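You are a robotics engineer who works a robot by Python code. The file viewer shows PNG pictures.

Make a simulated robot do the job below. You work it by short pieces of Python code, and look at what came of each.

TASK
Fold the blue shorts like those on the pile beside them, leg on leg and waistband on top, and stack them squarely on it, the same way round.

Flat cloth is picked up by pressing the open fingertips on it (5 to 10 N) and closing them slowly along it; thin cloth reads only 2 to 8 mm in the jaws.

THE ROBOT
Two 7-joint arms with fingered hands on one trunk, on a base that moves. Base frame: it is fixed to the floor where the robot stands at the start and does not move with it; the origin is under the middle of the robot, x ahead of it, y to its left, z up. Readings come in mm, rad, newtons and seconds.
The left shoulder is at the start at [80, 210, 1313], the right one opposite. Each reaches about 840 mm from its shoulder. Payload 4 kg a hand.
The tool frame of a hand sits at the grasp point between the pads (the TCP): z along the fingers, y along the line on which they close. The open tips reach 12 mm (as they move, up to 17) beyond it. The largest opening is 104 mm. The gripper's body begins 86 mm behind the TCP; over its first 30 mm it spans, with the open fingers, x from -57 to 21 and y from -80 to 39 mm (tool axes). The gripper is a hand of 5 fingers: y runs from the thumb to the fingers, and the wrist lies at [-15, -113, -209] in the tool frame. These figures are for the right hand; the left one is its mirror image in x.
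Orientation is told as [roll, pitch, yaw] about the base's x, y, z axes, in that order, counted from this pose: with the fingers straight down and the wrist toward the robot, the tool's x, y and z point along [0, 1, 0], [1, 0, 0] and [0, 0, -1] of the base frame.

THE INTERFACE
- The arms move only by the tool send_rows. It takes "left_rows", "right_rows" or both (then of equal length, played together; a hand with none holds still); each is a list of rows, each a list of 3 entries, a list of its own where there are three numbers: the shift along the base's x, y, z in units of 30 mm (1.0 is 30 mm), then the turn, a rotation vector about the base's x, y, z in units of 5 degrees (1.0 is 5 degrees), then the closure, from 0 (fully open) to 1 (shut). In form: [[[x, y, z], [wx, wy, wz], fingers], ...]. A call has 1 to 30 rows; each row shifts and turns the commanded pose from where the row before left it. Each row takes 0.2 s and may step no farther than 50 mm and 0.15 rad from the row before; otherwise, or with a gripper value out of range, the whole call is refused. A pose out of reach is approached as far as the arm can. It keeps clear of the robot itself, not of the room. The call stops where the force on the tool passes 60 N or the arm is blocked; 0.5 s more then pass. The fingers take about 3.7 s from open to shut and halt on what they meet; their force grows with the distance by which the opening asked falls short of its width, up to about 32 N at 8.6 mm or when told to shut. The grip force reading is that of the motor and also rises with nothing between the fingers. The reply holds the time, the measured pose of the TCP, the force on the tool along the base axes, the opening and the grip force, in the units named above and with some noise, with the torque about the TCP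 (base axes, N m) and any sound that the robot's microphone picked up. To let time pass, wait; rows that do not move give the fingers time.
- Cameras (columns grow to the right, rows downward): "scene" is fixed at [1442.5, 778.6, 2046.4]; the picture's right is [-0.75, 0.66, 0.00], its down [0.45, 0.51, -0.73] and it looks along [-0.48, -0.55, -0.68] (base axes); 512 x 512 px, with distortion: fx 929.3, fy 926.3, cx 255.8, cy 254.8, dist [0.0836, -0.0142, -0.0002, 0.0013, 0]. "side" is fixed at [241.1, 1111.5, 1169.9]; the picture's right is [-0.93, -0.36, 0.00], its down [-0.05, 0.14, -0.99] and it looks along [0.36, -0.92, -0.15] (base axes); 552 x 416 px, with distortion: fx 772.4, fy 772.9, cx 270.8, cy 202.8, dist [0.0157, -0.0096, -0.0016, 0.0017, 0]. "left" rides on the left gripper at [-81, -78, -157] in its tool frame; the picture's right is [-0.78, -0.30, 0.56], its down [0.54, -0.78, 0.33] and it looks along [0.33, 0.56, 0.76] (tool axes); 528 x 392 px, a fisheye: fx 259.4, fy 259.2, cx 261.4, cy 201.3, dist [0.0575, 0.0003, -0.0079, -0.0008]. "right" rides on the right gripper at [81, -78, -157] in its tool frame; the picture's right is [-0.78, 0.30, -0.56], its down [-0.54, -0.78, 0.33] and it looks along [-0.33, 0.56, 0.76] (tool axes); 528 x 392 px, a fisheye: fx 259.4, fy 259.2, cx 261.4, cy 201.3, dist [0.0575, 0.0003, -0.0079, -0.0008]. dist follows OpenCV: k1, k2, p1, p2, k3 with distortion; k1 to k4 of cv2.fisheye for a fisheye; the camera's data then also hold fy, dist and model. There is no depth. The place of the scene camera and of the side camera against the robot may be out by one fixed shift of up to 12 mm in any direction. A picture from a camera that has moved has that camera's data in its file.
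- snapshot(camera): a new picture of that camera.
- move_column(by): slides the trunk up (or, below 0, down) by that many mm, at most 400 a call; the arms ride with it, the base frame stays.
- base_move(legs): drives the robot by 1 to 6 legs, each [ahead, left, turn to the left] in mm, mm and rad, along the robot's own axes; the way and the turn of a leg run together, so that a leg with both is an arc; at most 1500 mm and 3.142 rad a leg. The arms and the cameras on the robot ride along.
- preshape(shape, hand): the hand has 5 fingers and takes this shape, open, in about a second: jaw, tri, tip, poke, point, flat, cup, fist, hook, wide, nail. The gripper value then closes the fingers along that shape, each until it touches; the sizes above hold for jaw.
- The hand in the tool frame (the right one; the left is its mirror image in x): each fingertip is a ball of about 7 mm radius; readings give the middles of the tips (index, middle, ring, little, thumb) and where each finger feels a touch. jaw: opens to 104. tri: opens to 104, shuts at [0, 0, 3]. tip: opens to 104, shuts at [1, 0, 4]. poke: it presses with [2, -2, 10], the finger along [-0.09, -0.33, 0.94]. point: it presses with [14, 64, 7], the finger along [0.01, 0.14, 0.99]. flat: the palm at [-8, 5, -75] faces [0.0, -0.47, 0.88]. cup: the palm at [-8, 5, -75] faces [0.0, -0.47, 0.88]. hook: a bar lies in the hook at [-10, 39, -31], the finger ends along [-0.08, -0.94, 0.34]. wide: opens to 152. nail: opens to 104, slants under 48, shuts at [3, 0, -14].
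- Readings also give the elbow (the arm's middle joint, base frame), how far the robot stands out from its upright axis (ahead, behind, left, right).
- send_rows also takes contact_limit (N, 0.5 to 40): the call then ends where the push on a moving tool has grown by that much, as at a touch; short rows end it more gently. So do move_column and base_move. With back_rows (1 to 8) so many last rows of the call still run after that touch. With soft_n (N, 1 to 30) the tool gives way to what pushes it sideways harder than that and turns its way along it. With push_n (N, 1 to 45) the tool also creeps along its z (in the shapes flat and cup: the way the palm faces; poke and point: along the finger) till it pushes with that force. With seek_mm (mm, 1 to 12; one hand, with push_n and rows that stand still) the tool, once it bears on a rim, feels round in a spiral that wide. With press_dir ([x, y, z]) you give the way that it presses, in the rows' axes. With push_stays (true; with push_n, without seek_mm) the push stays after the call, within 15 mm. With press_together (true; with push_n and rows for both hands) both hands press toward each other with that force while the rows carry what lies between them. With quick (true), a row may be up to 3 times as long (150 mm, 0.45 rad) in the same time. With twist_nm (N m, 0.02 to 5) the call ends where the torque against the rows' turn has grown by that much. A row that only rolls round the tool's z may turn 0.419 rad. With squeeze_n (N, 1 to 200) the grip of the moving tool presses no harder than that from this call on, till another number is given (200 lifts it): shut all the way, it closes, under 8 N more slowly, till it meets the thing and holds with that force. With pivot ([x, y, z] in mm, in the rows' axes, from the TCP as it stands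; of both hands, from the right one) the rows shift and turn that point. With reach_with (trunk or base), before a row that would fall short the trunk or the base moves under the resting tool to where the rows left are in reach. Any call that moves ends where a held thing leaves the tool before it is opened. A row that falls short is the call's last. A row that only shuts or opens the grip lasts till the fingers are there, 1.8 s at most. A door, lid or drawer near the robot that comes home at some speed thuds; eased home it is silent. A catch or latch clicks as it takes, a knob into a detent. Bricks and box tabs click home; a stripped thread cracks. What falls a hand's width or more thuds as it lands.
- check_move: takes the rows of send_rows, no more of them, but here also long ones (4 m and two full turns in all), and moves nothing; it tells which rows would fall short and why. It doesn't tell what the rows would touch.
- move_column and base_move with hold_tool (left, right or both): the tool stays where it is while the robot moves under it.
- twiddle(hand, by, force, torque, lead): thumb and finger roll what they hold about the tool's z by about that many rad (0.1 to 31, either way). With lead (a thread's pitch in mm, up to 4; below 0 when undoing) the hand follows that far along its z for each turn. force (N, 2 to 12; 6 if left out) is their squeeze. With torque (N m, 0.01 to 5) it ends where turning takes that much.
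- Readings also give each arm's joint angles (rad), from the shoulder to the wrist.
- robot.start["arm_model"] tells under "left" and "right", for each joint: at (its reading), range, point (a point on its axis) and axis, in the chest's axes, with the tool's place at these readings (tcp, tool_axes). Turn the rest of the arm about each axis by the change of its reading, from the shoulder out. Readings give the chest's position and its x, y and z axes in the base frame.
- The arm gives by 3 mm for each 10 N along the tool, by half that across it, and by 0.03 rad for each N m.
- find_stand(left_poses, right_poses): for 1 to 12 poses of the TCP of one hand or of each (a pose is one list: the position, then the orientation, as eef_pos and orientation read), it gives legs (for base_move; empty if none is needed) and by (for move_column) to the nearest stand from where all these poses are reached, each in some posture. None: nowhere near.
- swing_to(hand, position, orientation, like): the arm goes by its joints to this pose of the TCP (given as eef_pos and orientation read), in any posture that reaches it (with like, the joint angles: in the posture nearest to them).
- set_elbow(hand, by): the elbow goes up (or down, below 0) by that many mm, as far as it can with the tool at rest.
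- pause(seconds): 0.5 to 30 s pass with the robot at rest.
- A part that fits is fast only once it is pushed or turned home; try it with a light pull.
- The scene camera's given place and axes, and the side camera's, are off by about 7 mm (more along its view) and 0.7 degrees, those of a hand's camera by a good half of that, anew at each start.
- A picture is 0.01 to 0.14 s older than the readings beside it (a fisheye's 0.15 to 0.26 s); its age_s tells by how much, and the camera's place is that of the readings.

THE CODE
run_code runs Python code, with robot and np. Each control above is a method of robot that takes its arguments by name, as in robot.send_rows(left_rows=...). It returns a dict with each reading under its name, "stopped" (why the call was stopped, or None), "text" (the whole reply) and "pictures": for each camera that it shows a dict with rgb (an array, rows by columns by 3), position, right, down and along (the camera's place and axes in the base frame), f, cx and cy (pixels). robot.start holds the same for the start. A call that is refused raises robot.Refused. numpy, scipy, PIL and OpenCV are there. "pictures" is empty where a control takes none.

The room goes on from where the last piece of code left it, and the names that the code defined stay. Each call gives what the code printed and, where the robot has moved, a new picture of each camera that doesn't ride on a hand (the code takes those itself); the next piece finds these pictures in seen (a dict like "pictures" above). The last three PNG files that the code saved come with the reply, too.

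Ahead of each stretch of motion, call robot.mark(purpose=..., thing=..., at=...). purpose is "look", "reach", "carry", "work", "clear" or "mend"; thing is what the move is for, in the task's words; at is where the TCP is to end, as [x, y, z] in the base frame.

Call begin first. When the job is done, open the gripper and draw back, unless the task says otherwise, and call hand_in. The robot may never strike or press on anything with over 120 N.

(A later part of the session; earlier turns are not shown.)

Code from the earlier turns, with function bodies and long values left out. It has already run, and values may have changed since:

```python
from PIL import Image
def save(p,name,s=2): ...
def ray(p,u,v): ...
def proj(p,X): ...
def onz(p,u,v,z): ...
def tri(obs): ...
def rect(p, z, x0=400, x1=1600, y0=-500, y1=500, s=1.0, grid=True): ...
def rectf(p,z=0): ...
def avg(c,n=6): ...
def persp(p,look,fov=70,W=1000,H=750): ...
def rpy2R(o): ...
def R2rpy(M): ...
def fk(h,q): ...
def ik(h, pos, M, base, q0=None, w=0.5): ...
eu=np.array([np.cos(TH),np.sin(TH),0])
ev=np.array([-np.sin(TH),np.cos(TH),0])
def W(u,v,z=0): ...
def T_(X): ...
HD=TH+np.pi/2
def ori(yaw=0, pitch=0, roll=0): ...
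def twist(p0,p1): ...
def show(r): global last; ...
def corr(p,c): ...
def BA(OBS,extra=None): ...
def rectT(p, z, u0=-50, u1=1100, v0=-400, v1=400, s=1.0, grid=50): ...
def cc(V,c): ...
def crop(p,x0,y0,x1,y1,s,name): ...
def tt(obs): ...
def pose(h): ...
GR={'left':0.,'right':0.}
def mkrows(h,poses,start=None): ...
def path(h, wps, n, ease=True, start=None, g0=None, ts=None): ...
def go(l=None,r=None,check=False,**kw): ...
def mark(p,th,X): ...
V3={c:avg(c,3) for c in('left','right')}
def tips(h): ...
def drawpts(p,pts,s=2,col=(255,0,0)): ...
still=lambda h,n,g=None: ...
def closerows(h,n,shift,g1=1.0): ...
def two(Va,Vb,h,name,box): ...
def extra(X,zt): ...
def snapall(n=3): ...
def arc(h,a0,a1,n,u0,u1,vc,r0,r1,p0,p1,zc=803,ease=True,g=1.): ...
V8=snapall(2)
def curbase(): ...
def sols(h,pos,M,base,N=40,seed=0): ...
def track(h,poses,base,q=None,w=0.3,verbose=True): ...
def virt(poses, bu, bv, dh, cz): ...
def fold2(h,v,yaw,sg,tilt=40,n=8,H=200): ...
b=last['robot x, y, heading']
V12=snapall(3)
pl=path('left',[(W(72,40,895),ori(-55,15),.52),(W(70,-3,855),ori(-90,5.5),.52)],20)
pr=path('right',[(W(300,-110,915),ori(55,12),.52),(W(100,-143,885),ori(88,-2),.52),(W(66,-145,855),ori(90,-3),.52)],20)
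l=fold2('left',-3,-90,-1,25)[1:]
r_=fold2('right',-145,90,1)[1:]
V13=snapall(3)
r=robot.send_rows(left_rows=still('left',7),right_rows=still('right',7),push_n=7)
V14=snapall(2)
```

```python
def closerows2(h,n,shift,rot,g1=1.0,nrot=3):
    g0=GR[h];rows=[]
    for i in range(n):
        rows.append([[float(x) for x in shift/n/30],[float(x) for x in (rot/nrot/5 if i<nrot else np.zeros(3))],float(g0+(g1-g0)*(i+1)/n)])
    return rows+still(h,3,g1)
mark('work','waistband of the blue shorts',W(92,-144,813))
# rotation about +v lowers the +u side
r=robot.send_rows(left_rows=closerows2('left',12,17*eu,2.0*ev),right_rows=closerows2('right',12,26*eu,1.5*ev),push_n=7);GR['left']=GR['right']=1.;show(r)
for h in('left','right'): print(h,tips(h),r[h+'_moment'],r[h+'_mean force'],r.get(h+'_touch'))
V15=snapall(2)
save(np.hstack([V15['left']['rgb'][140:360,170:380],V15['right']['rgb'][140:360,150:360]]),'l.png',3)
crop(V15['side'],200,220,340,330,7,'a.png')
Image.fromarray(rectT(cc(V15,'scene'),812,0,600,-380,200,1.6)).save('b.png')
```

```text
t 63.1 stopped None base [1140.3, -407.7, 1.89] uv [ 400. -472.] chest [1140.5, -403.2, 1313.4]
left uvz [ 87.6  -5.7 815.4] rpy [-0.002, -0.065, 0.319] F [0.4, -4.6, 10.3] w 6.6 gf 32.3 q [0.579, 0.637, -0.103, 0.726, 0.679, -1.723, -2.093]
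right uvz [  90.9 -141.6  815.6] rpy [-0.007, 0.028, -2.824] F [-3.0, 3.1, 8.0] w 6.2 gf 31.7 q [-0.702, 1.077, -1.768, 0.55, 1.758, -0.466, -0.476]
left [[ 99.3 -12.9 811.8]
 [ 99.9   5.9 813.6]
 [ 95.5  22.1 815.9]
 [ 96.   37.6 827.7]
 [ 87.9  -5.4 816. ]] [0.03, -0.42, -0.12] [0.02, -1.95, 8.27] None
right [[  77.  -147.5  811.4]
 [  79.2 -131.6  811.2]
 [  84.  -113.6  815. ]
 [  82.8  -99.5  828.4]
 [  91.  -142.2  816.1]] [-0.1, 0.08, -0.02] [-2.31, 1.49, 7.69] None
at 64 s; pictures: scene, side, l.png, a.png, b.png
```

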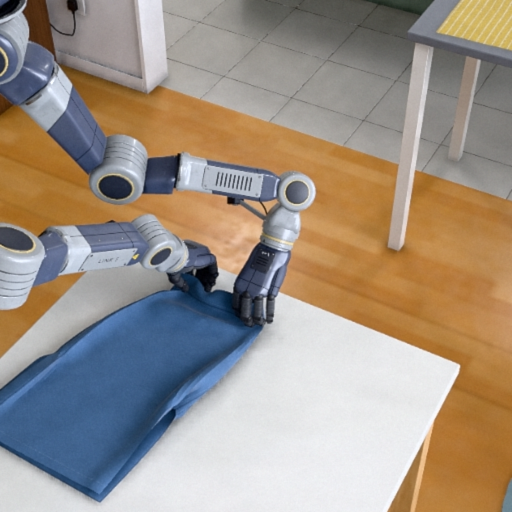

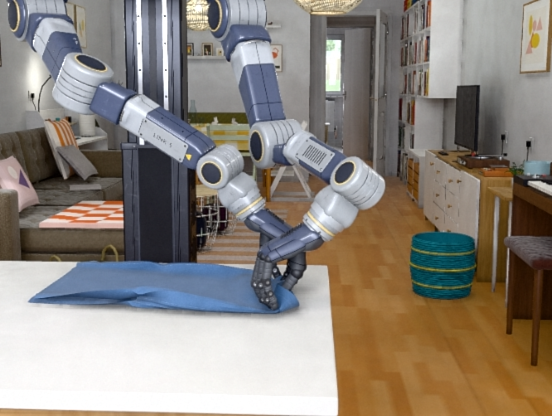

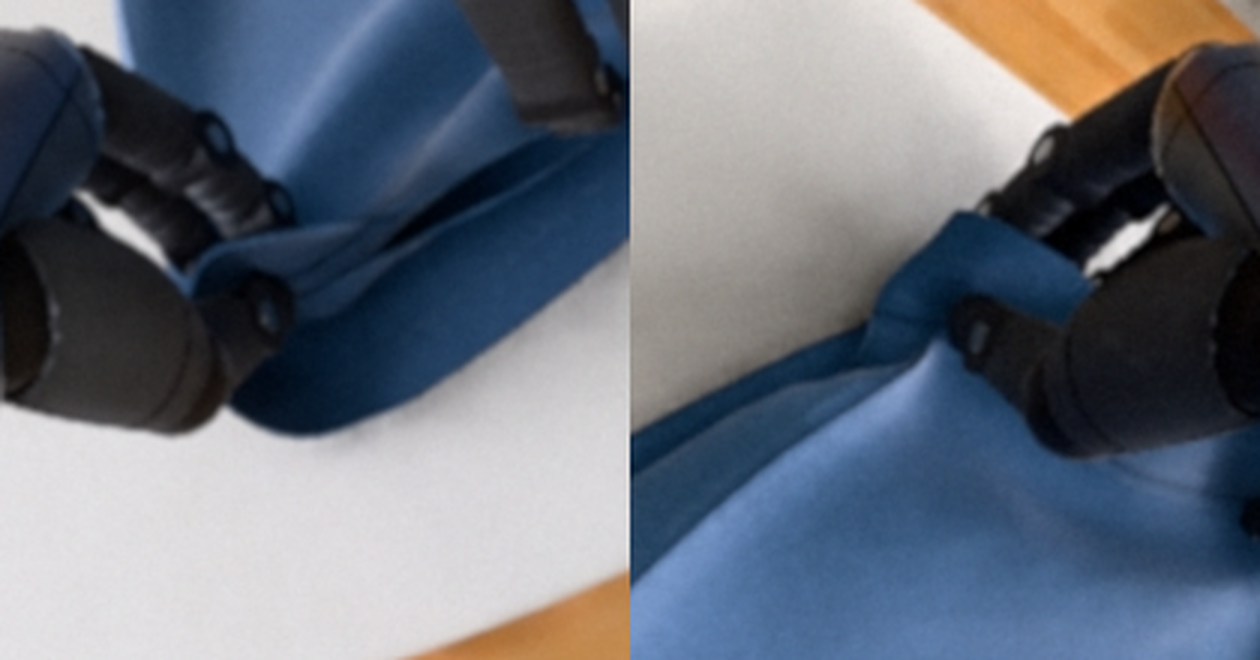

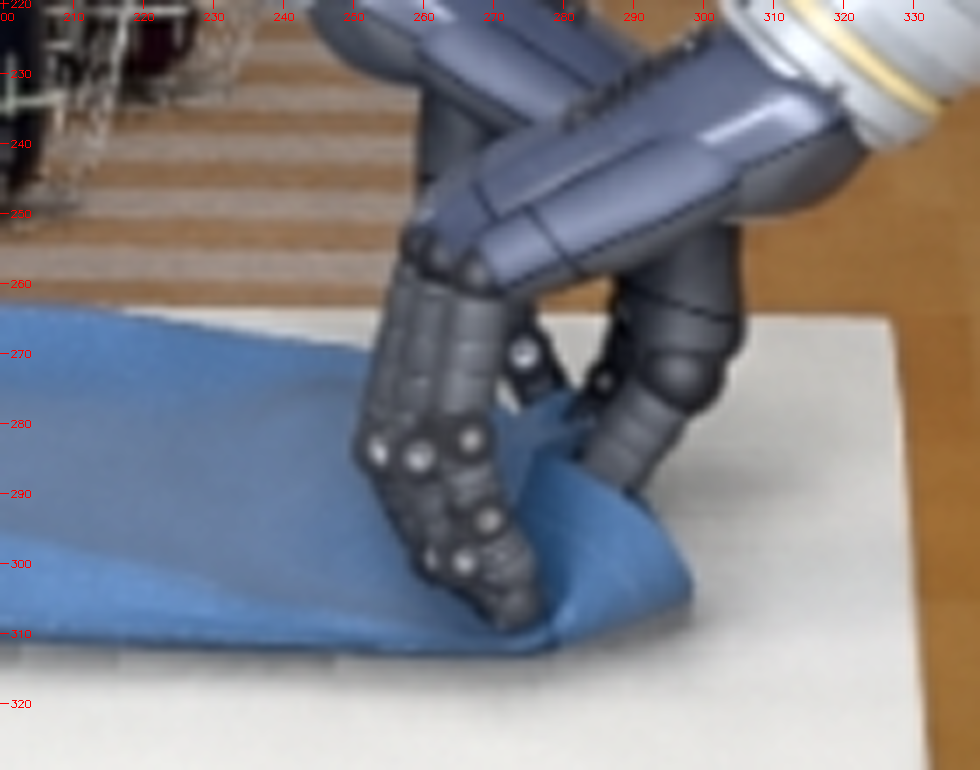

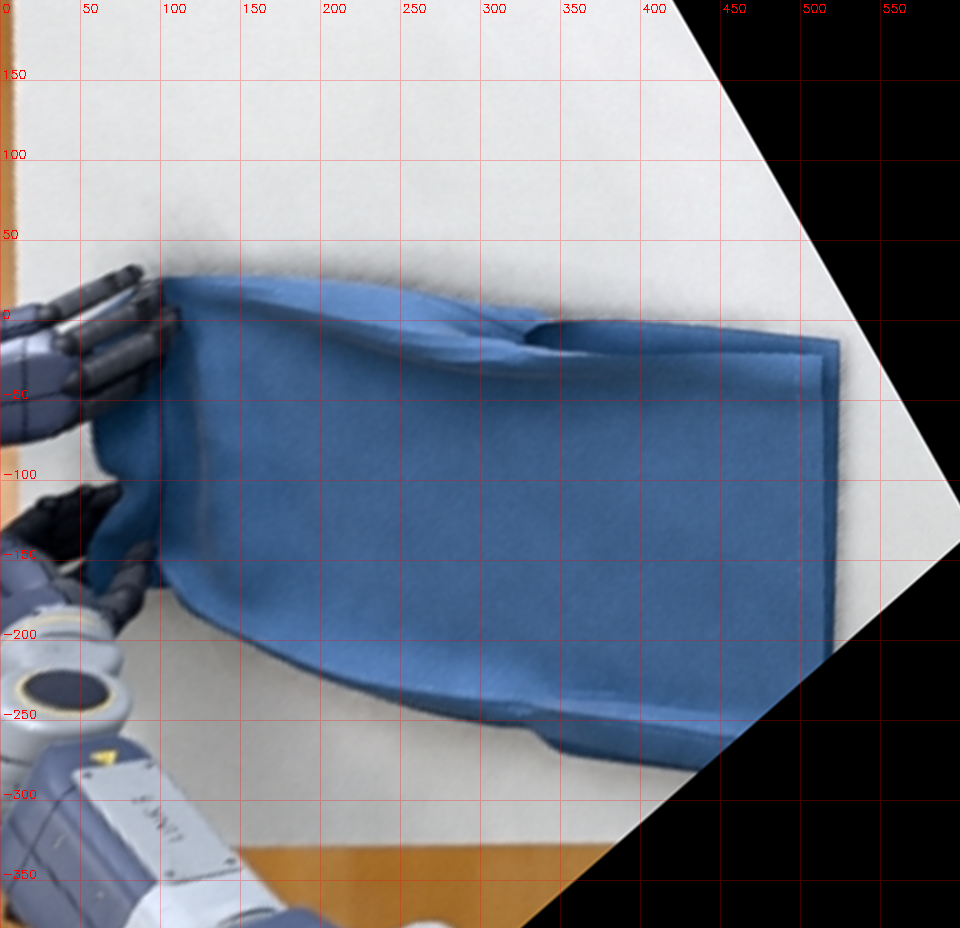

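```python
mark('work','waistband of the blue shorts',W(545,-142,830))
r=go(path('left',[(W(96,-5,870),ori(-90,2),1)],5),path('right',[(W(99,-142,870),ori(90,0),1)],5))
V16=snapall(2)
save(V16['left'],'l.png');save(V16['right'],'r.png')
crop(V16['side'],180,200,340,330,7,'a.png')
```

```text
t 65.7 stopped None base [1140.3, -407.7, 1.89] uv [ 400. -472.] chest [1139.1, -401.7, 1312.4]
left uvz [ 96.1  -5.8 865.1] rpy [-0.002, -0.028, 0.314] F [1.7, -2.4, -2.3] w 2.8 gf 32.2 q [0.56, 0.592, -0.105, 0.983, 0.675, -1.859, -1.95]
right uvz [ 101.6 -142.7  865.3] rpy [0.002, 0.009, -2.815] F [-0.4, 2.5, -1.4] w 3.2 gf 31.6 q [-0.552, 1.208, -1.89, 0.838, 1.648, -0.468, -0.232]
['left_moment: [0.05, -0.1, -0.22]', 'left_fingertips: [[-7.6, 11.6, 5.0], [11.4, 11.3, 4.3], [28.1, 5.1, -0.1], [43.0, 6.1, -12.2], [0.3, 0.3, -0.6]]', 'right_moment: [0.08, 0.07, -0.02]', 'right_fingertips: [[7.7, 12.9, 4.7], [-12.4, 10.3, 3.0], [-28.2, 6.0, 0.8], [-42.9, 7.2, -11.8], [0.6, -0.1, -0.5]]', "left joints allow a turn about the tool's z of: [1.396, -1.745]", "right joints allow a turn about the tool's z of: [0.0, 0.0]"]
at 67 s; pictures: scene, side, l.png, r.png, a.png
```

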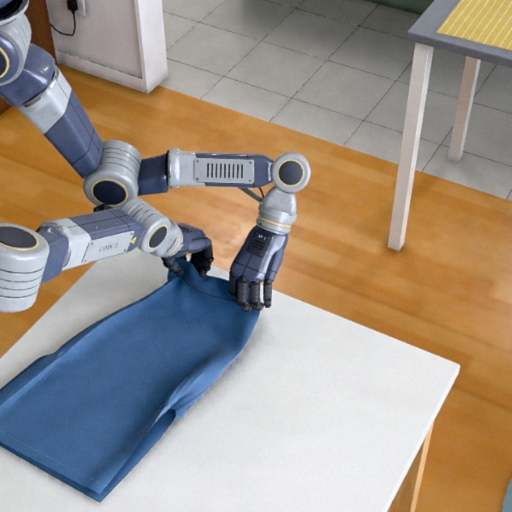

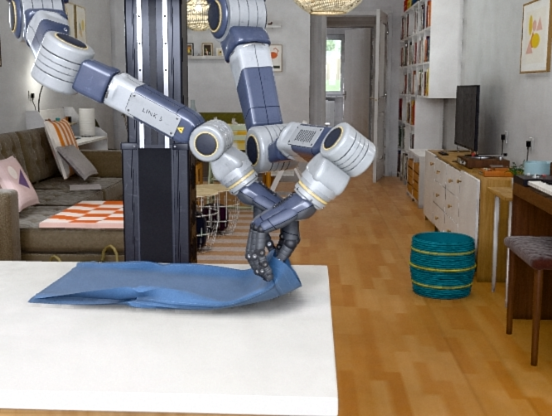

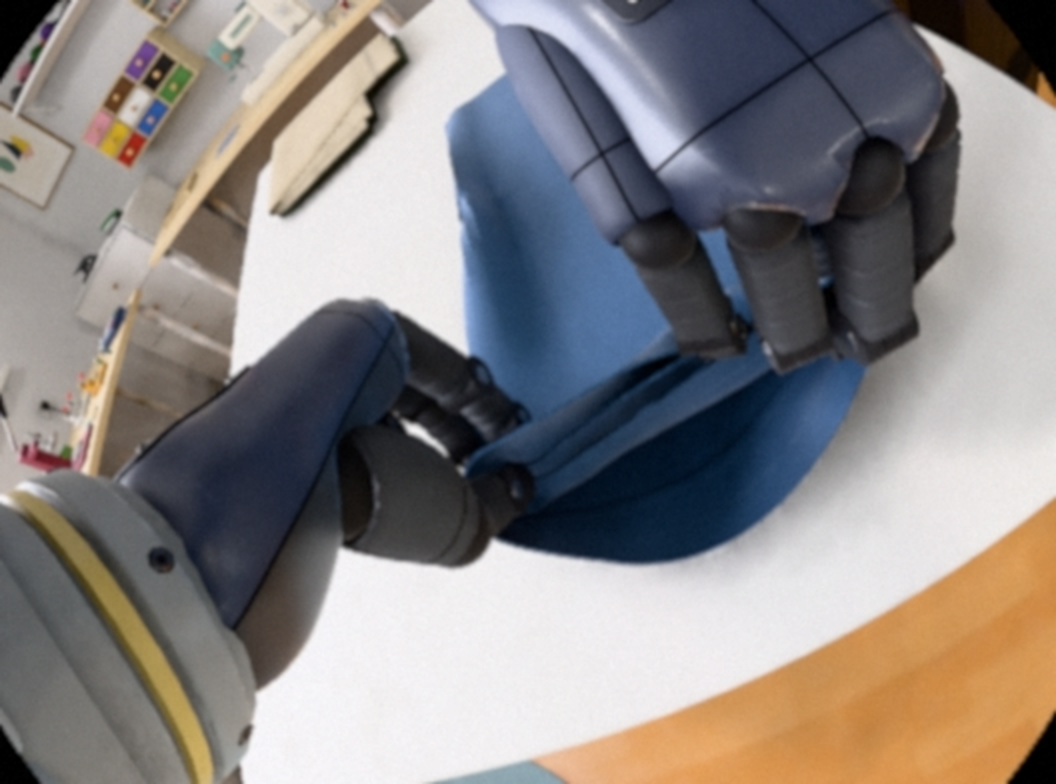

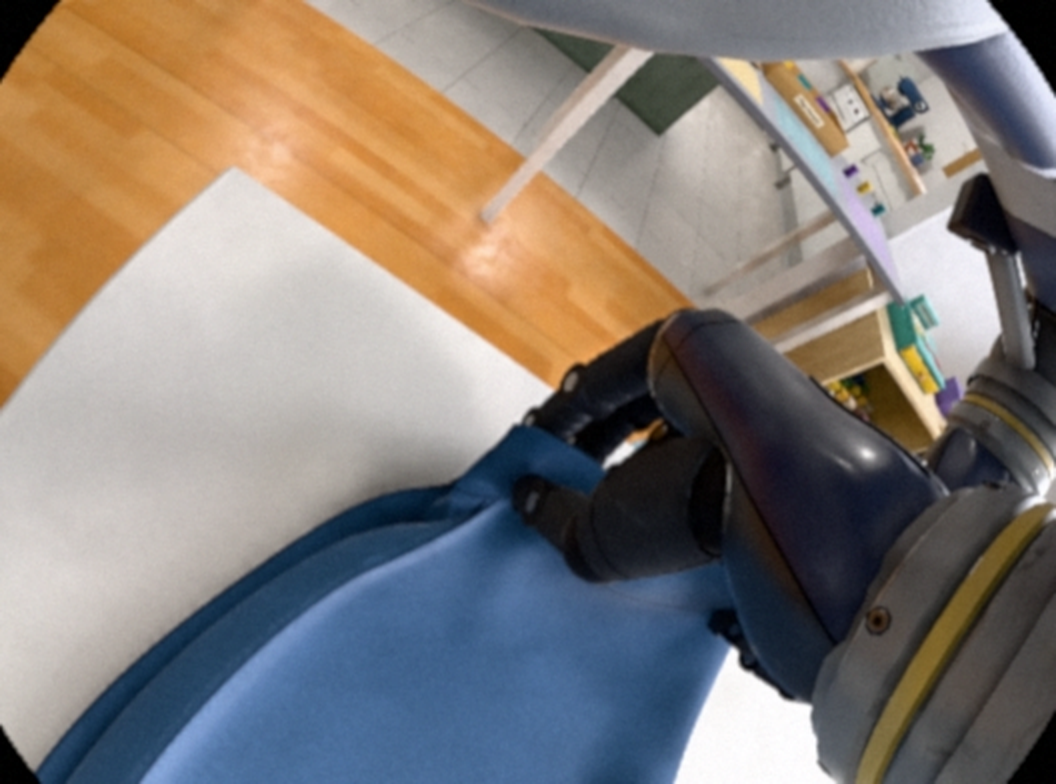

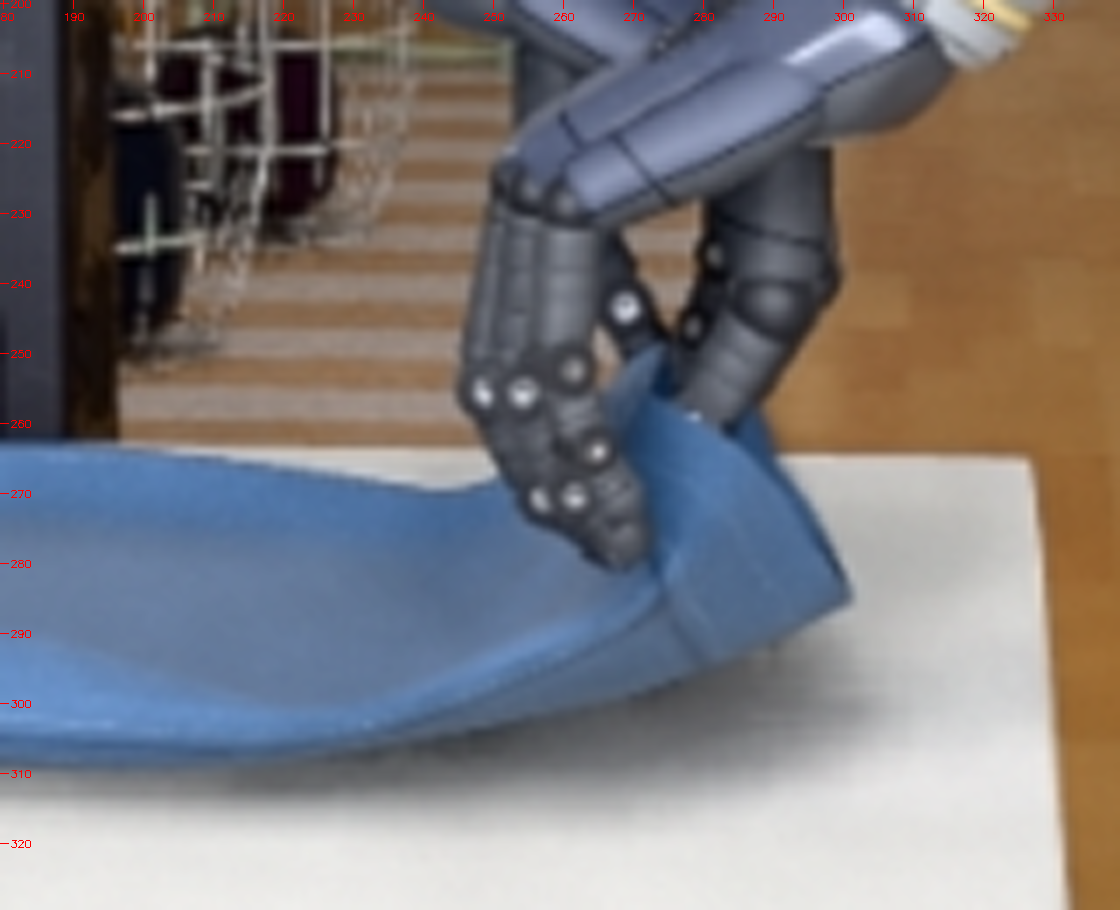

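```python
def arc2(h,uc,r0,r1,H,a0,a1,v0,v1,yaw,p0,p1,n,zc=812):
    s=np.arange(1,n+1)/n;s=0.35*s+0.65*(0.5-0.5*np.cos(np.pi*s));out=[]
    for t in s:
        a=np.radians(a0+(a1-a0)*t);rr=r0+(r1-r0)*t
        out.append((W(uc-rr*np.cos(a),v0+(v1-v0)*t,zc+H*np.sin(a)),ori(yaw,p0+(p1-p0)*t**1.5),1))
    return out
for tl,tr in((-35,42),(-28,42),(-20,35)):
    pl=arc2('left',326,238,212,205,15,160,-5.5,-13,-90,2,tl*.9,24);pr=arc2('right',334,240,212,205,15,160,-142.5,-150,90,0,tr*.9,24)
    el=[(W(548,-14,830),ori(-90,tl),1),(W(590,-14,860),ori(-90,tl),.5),(W(600,-14,900),ori(-90,tl*.7),.5)];er=[(W(556,-151,830),ori(90,tr),1),(W(598,-151,860),ori(90,tr),.5),(W(610,-151,900),ori(90,tr*.7),.5)]
    print(tl,tr,go(pl+el,pr+er,check=True).split('left fingertips')[0])
```

```text
-35 42 left hand would fall short: row 26 (row 26: joint 4 at its end (1 is at the shoulder); short by 35.0 mm and 0.0 rad; the last pose is in reach with the trunk moved by -150.0 mm; with reach_with the robot looks for a place from which the rows are in reach)

-28 42 every row is in reach

-20 35 every row is in reach
at 69 s; pictures: scene, side
```

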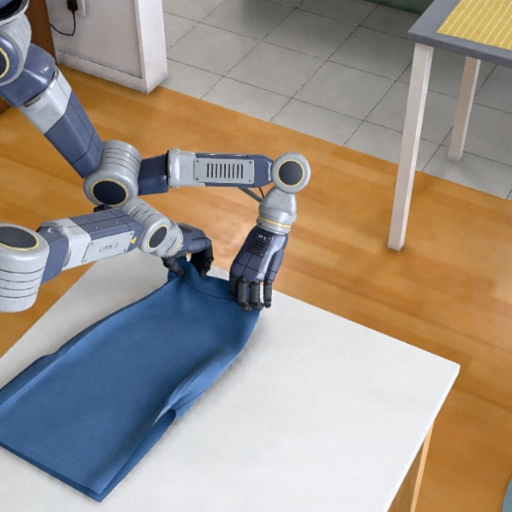

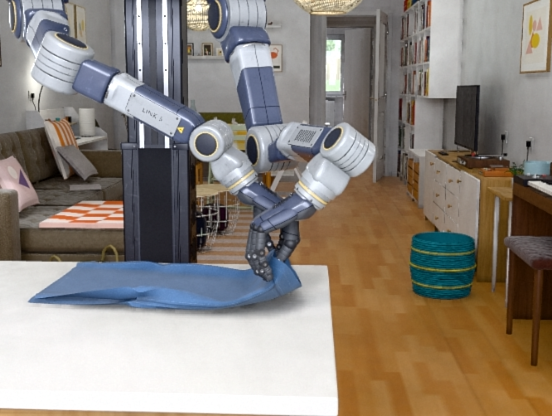

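```python
tl,tr=-28,42
pl=arc2('left',326,238,212,205,15,160,-5.5,-13,-90,2,tl*.9,26);pr=arc2('right',334,240,212,205,15,160,-142.5,-150,90,0,tr*.9,26)
r=go(pl,pr)
V17=snapall(2)
save(V17['left'],'l.png');save(V17['right'],'r.png')
Image.fromarray(rectT(cc(V17,'scene'),812,0,600,-380,200,1.6)).save('b.png')
```

```text
t 76.6 stopped None base [1140.3, -407.7, 1.89] uv [ 400. -472.] chest [1143.0, -401.0, 1312.7]
left uvz [526.7 -12.8 882.8] rpy [0.002, 0.442, 0.325] F [0.4, -3.1, -0.5] w 2.6 gf 32.0 q [-0.41, 0.878, -0.693, 0.803, 0.641, -1.391, -0.684]
right uvz [ 534.3 -150.5  883.1] rpy [0.002, -0.66, -2.827] F [-0.7, 4.2, 1.5] w 3.2 gf 32.1 q [1.494, 0.817, -2.084, 1.368, 2.281, -1.196, -2.023]
['left_moment: [-0.09, -0.26, 0.09]', 'left_fingertips: [[-8.6, 11.2, 4.9], [11.4, 11.3, 4.3], [26.9, 3.9, 0.1], [43.0, 6.1, -12.2], [0.2, 2.1, -1.9]]', 'right_moment: [-0.06, -0.16, 0.06]', 'right_fingertips: [[5.6, 13.4, 4.4], [-12.0, 9.8, 4.5], [-28.1, 4.3, -0.6], [-43.1, 5.9, -12.4], [-0.1, 1.0, -1.3]]', "left joints allow a turn about the tool's z of: [0.524, -2.094]", "right joints allow a turn about the tool's z of: [1.222, -1.745]"]
at 77 s; pictures: scene, side, l.png, r.png, b.png
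```

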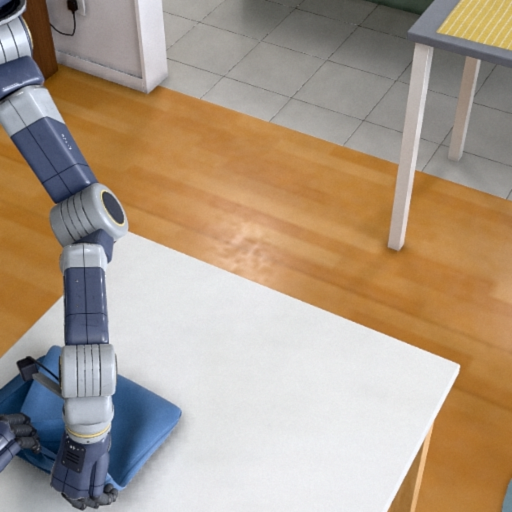

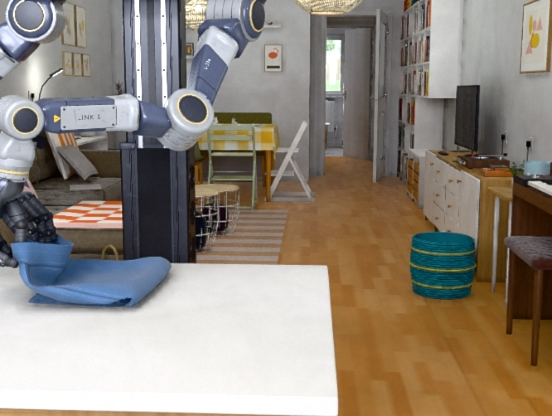

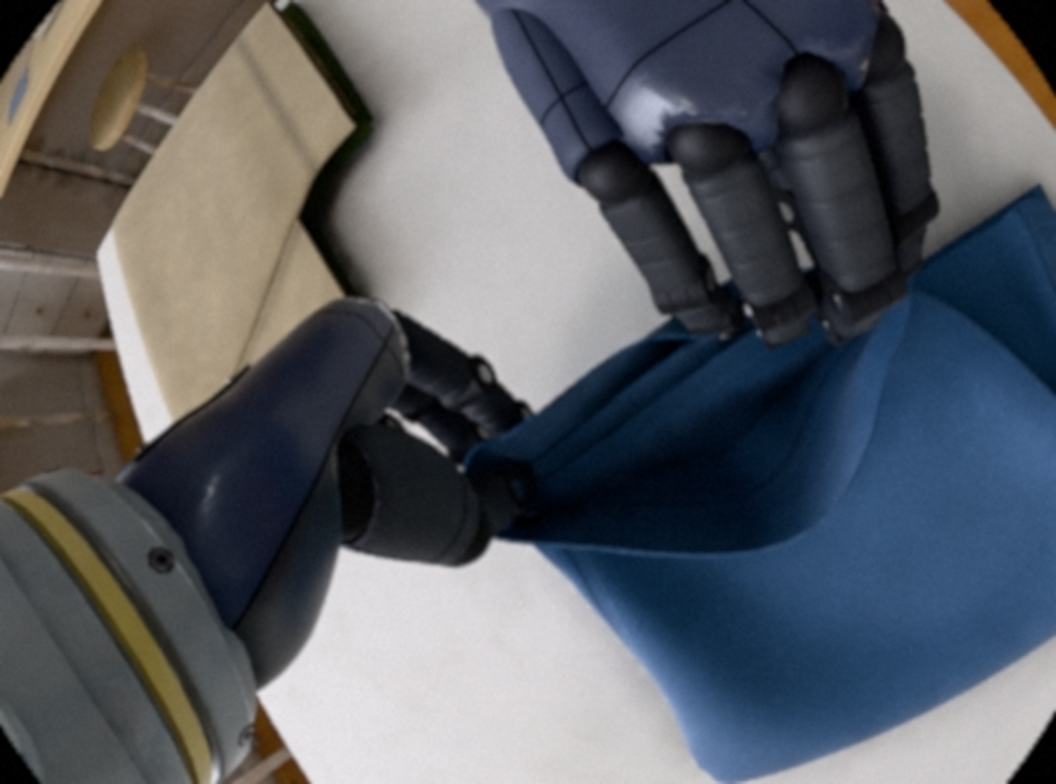

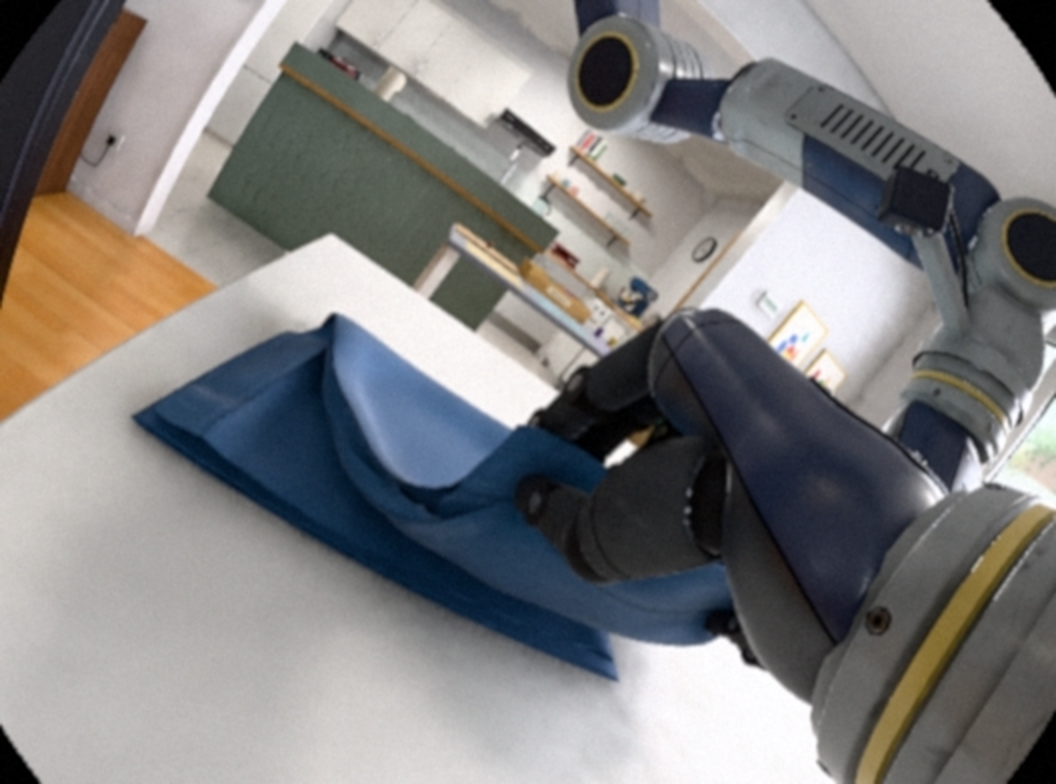

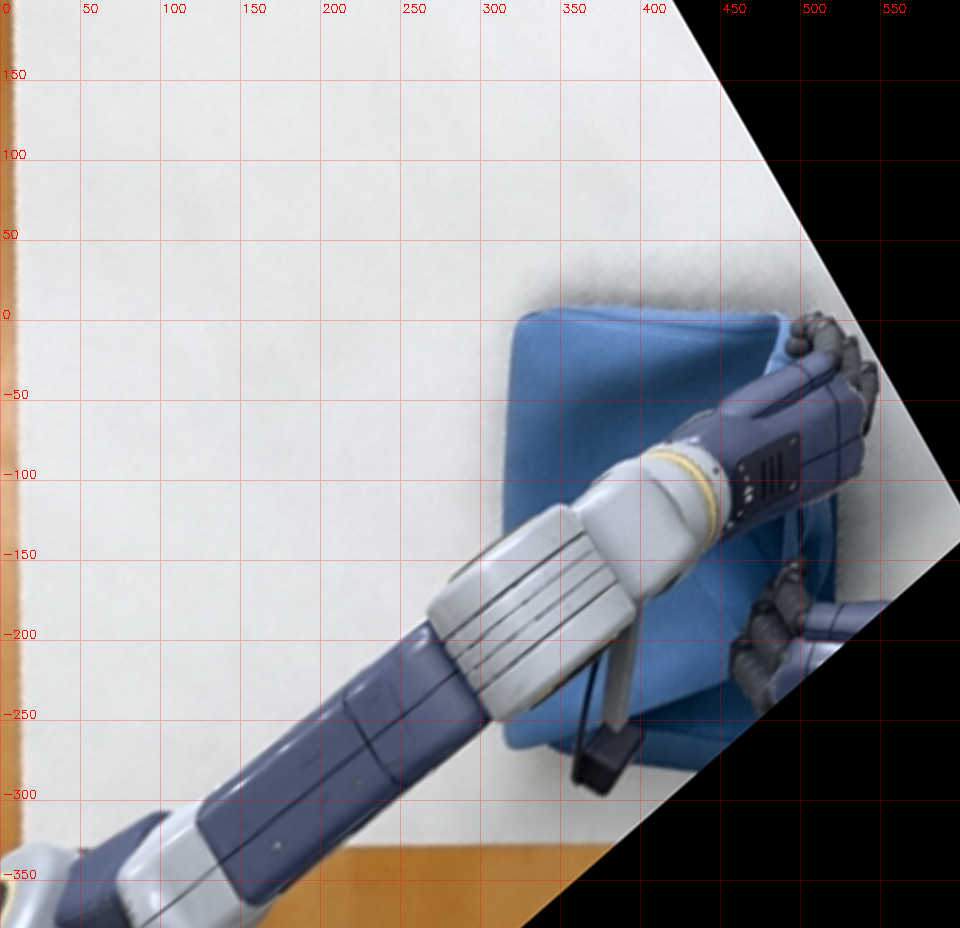

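```python
pl=path('left',[(W(543,-13,856),ori(-90,-27),1),(W(551,-13,830),ori(-90,-28),1)],7)
pr=path('right',[(W(551,-151,856),ori(90,41),1),(W(559,-151,830),ori(90,42),1)],7)
print(go(pl,pr,check=True).split('\n')[0])
r=go(pl,pr)
V18=snapall(2)
save(V18['left'],'l.png');save(V18['right'],'r.png')
Image.fromarray(rectT(cc(V18,'scene'),812,200,600,-380,100,2)).save('b.png')
```

```text
every row is in reach
t 78.4 stopped None base [1140.3, -407.7, 1.89] uv [ 400. -472.] chest [1143.2, -400.8, 1313.5]
left uvz [551.  -13.1 829.7] rpy [0.0, 0.485, 0.316] F [1.2, -4.2, -0.1] w 2.6 gf 31.6 q [-0.588, 0.967, -0.674, 0.417, 0.672, -1.189, -0.749]
right uvz [ 558.8 -151.   830.6] rpy [-0.002, -0.735, -2.815] F [-2.6, 2.2, 1.2] w 3.2 gf 32.2 q [1.395, 0.714, -2.014, 1.018, 2.344, -1.389, -2.248]
['left_moment: [0.11, -0.29, 0.09]', 'left_fingertips: [[-8.6, 11.2, 4.9], [11.4, 11.3, 4.3], [26.9, 3.9, 0.1], [43.0, 6.1, -12.2], [0.2, 2.1, -1.9]]', 'right_moment: [0.13, -0.13, -0.27]', 'right_fingertips: [[5.6, 13.4, 4.4], [-12.0, 9.8, 4.5], [-28.1, 4.3, -0.6], [-43.1, 5.9, -12.4], [-0.1, 1.0, -1.3]]', "left joints allow a turn about the tool's z of: [0.175, -1.571]", "right joints allow a turn about the tool's z of: [1.396, -1.222]"]
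at 78 s; pictures: scene, side, l.png, r.png, b.png
```

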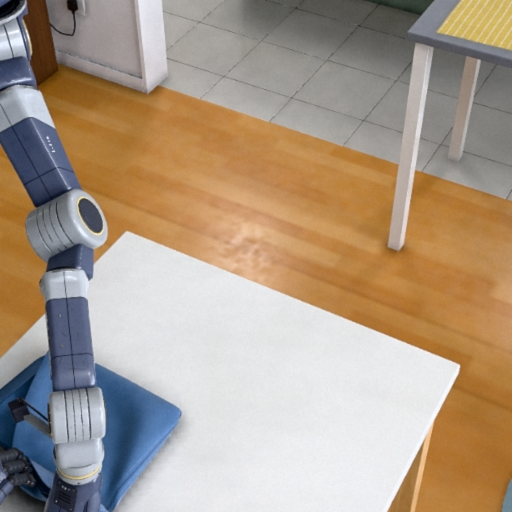

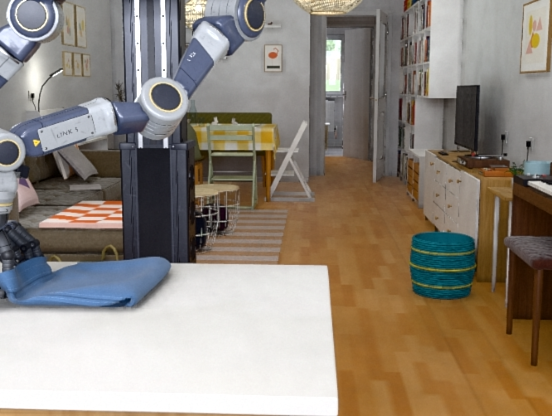

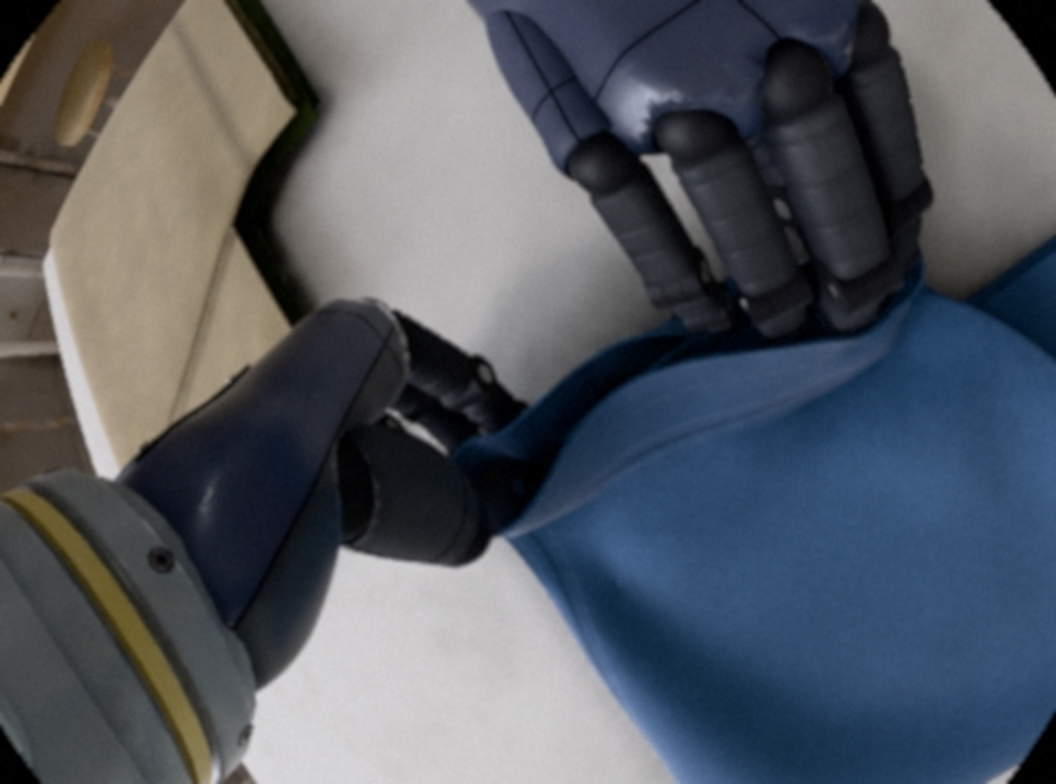

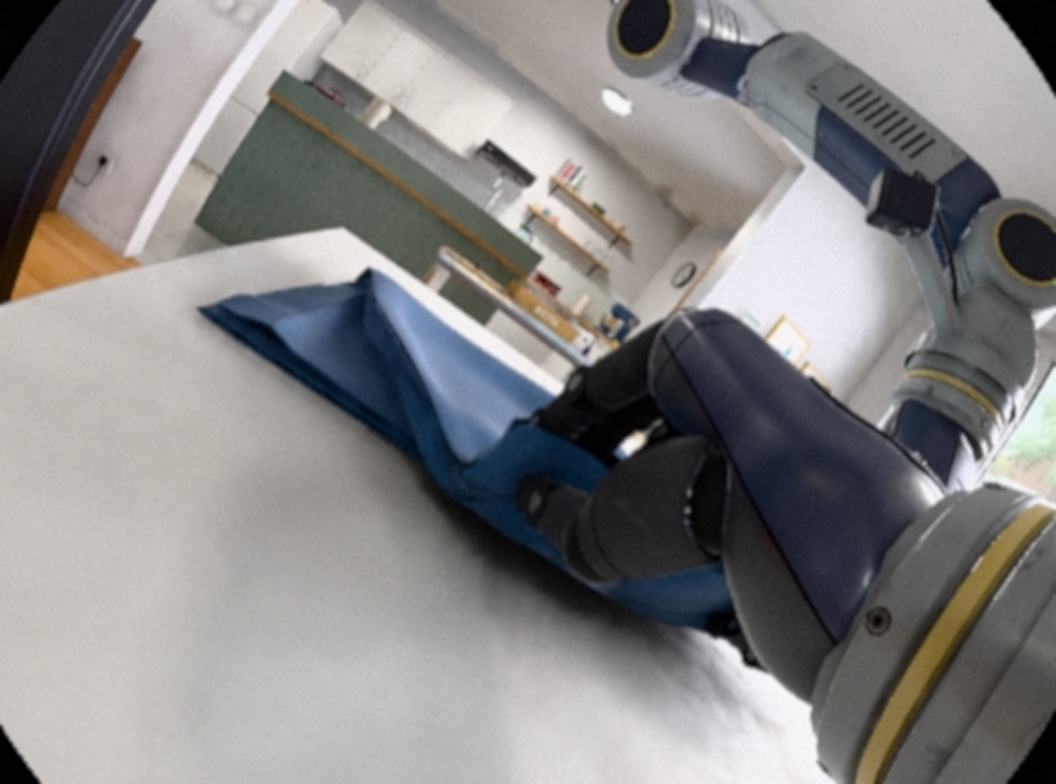

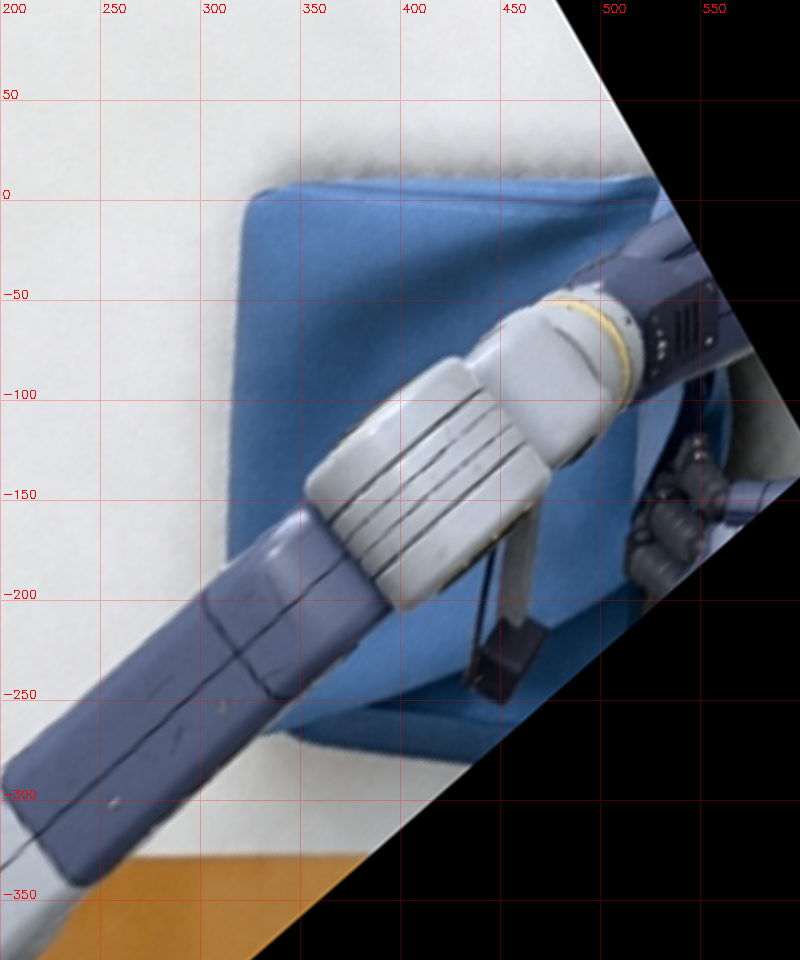

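```python
mark('clear','waistband of the blue shorts',W(615,-151,910))
ts=[.2,.4,.7,1.]
pl=path('left',[(W(553,-13,832),ori(-90,-27),.85),(W(562,-13,837),ori(-90,-26),.74),(W(590,-13,856),ori(-90,-20),.72),(W(598,-13,910),ori(-90,-8),.6)],14,ease=False,ts=ts)
pr=path('right',[(W(561,-151,833),ori(90,42),.85),(W(570,-151,838),ori(90,42),.74),(W(600,-151,858),ori(90,38),.72),(W(615,-151,910),ori(90,22),.6)],14,ease=False,ts=ts)
c=go(pl,pr,check=True);print(c.split('\n')[0])
if c.startswith('every'):
    r=go(pl,pr)
    V19=snapall(3)
    save(V19['left'],'l.png');save(V19['right'],'r.png')
    Image.fromarray(np.hstack([rectT(cc(V19,c),815,270,650,-330,80,1.5) for c in('scene','left','right')])).save('b.png')
```

```text
every row is in reach
t 83.1 stopped None base [1140.3, -407.7, 1.89] uv [ 400. -472.] chest [1143.2, -401.1, 1314.1]
left uvz [597.5 -11.6 910.5] rpy [0.002, 0.138, 0.321] F [-2.0, 0.1, -1.1] w 41.4 gf 0.1 q [-0.45, 0.866, -0.565, 0.824, 0.763, -1.22, -0.766]
right uvz [ 614.2 -152.1  908.7] rpy [0.004, -0.384, -2.827] F [0.4, 0.2, 1.5] w 41.8 gf 0.0 q [1.538, 1.079, -2.066, 1.55, 2.18, -1.136, -1.845]
['left_moment: [-0.13, -0.42, -0.07]', 'left_fingertips: [[-6.4, 27.7, 4.3], [11.3, 27.4, 4.1], [27.5, 29.4, 0.1], [43.1, 30.1, -12.3], [0.7, -29.3, 3.3]]', 'right_moment: [0.01, -0.25, -0.08]', 'right_fingertips: [[5.8, 28.5, 3.2], [-11.0, 28.2, 4.3], [-27.2, 28.7, -0.2], [-42.8, 29.4, -12.3], [0.3, -28.7, 3.6]]', "left joints allow a turn about the tool's z of: [0.524, -2.094]", "right joints allow a turn about the tool's z of: [1.222, -2.094]"]
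at 83 s; pictures: scene, side, l.png, r.png, b.png
```

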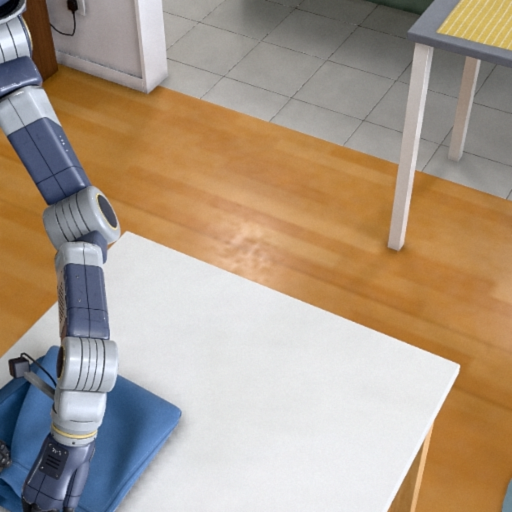

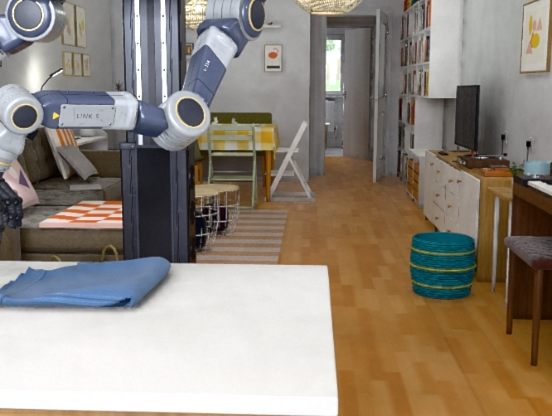

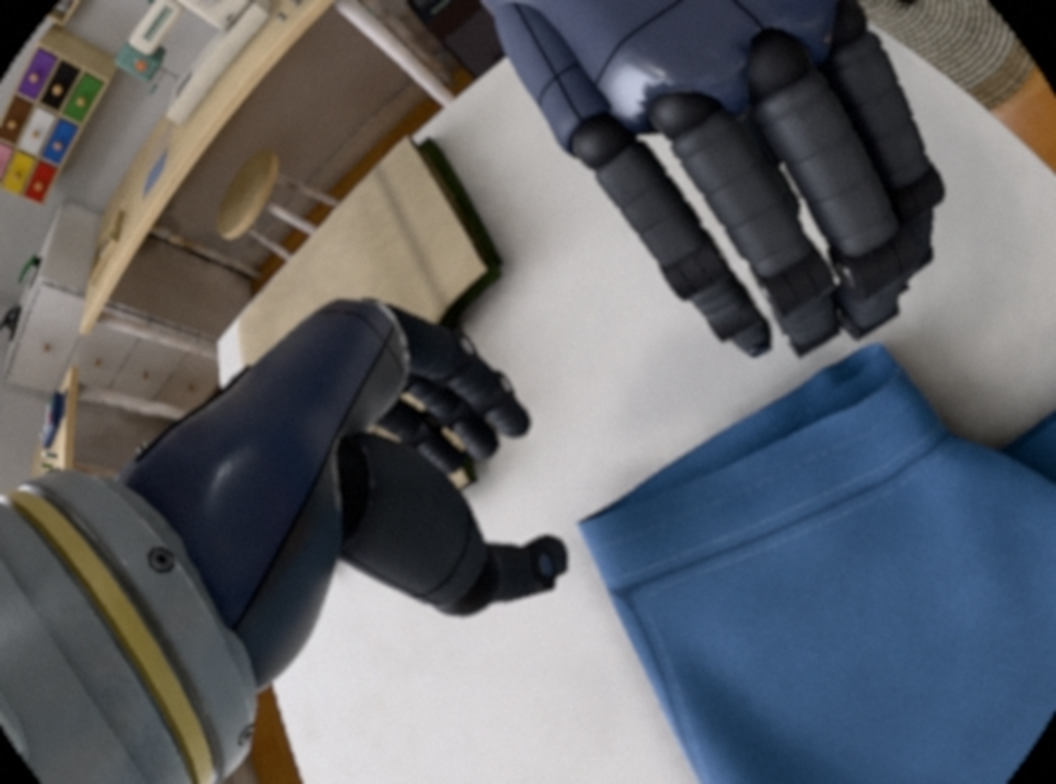

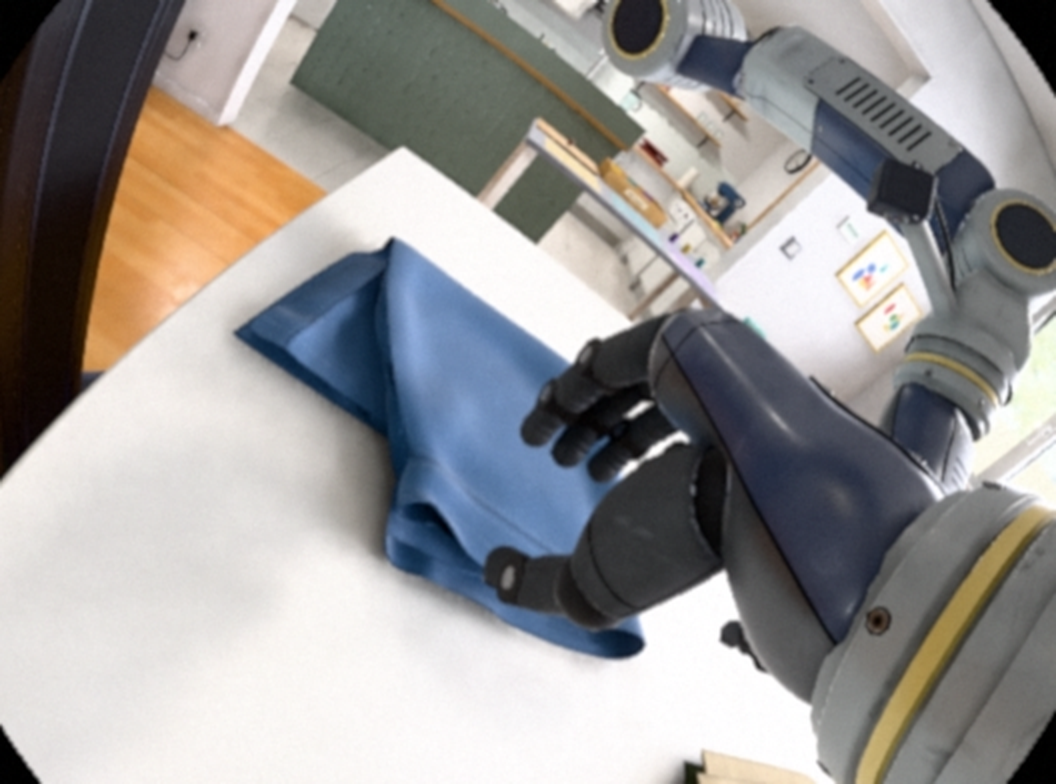

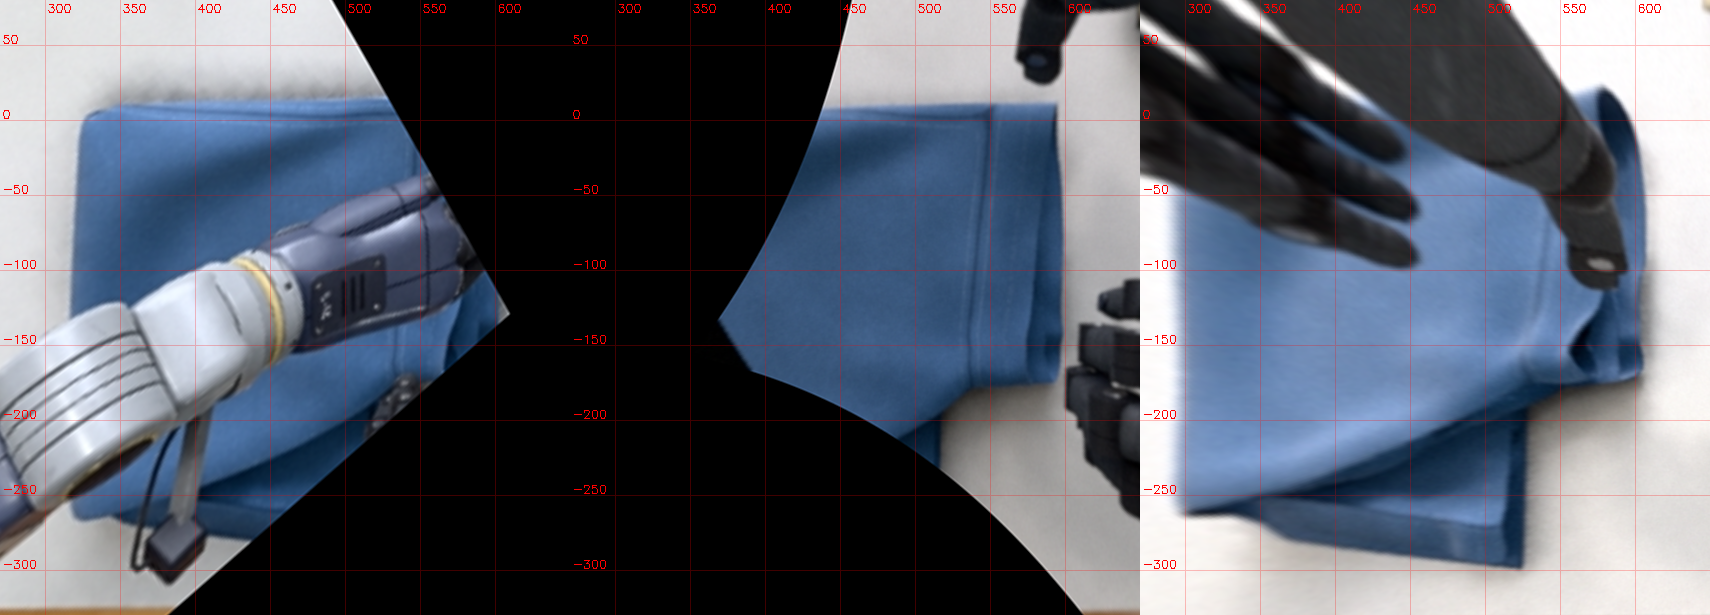

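```python
views=[cc(V3,'right'),cc(V8,'right'),cc(V17,'left'),cc(V19,'left')]
for zz,nm in((818,'a'),(828,'b')):
    ims=[rectT(p,zz,620,1020,-50,320,1.6) for p in views]
    Image.fromarray(np.vstack([np.hstack(ims[:2]),np.hstack(ims[2:])])).save(nm+'.png')
crop(V19['side'],0,240,190,320,6,'c.png')
```

```text
at 83 s; pictures: a.png, b.png, c.png
```

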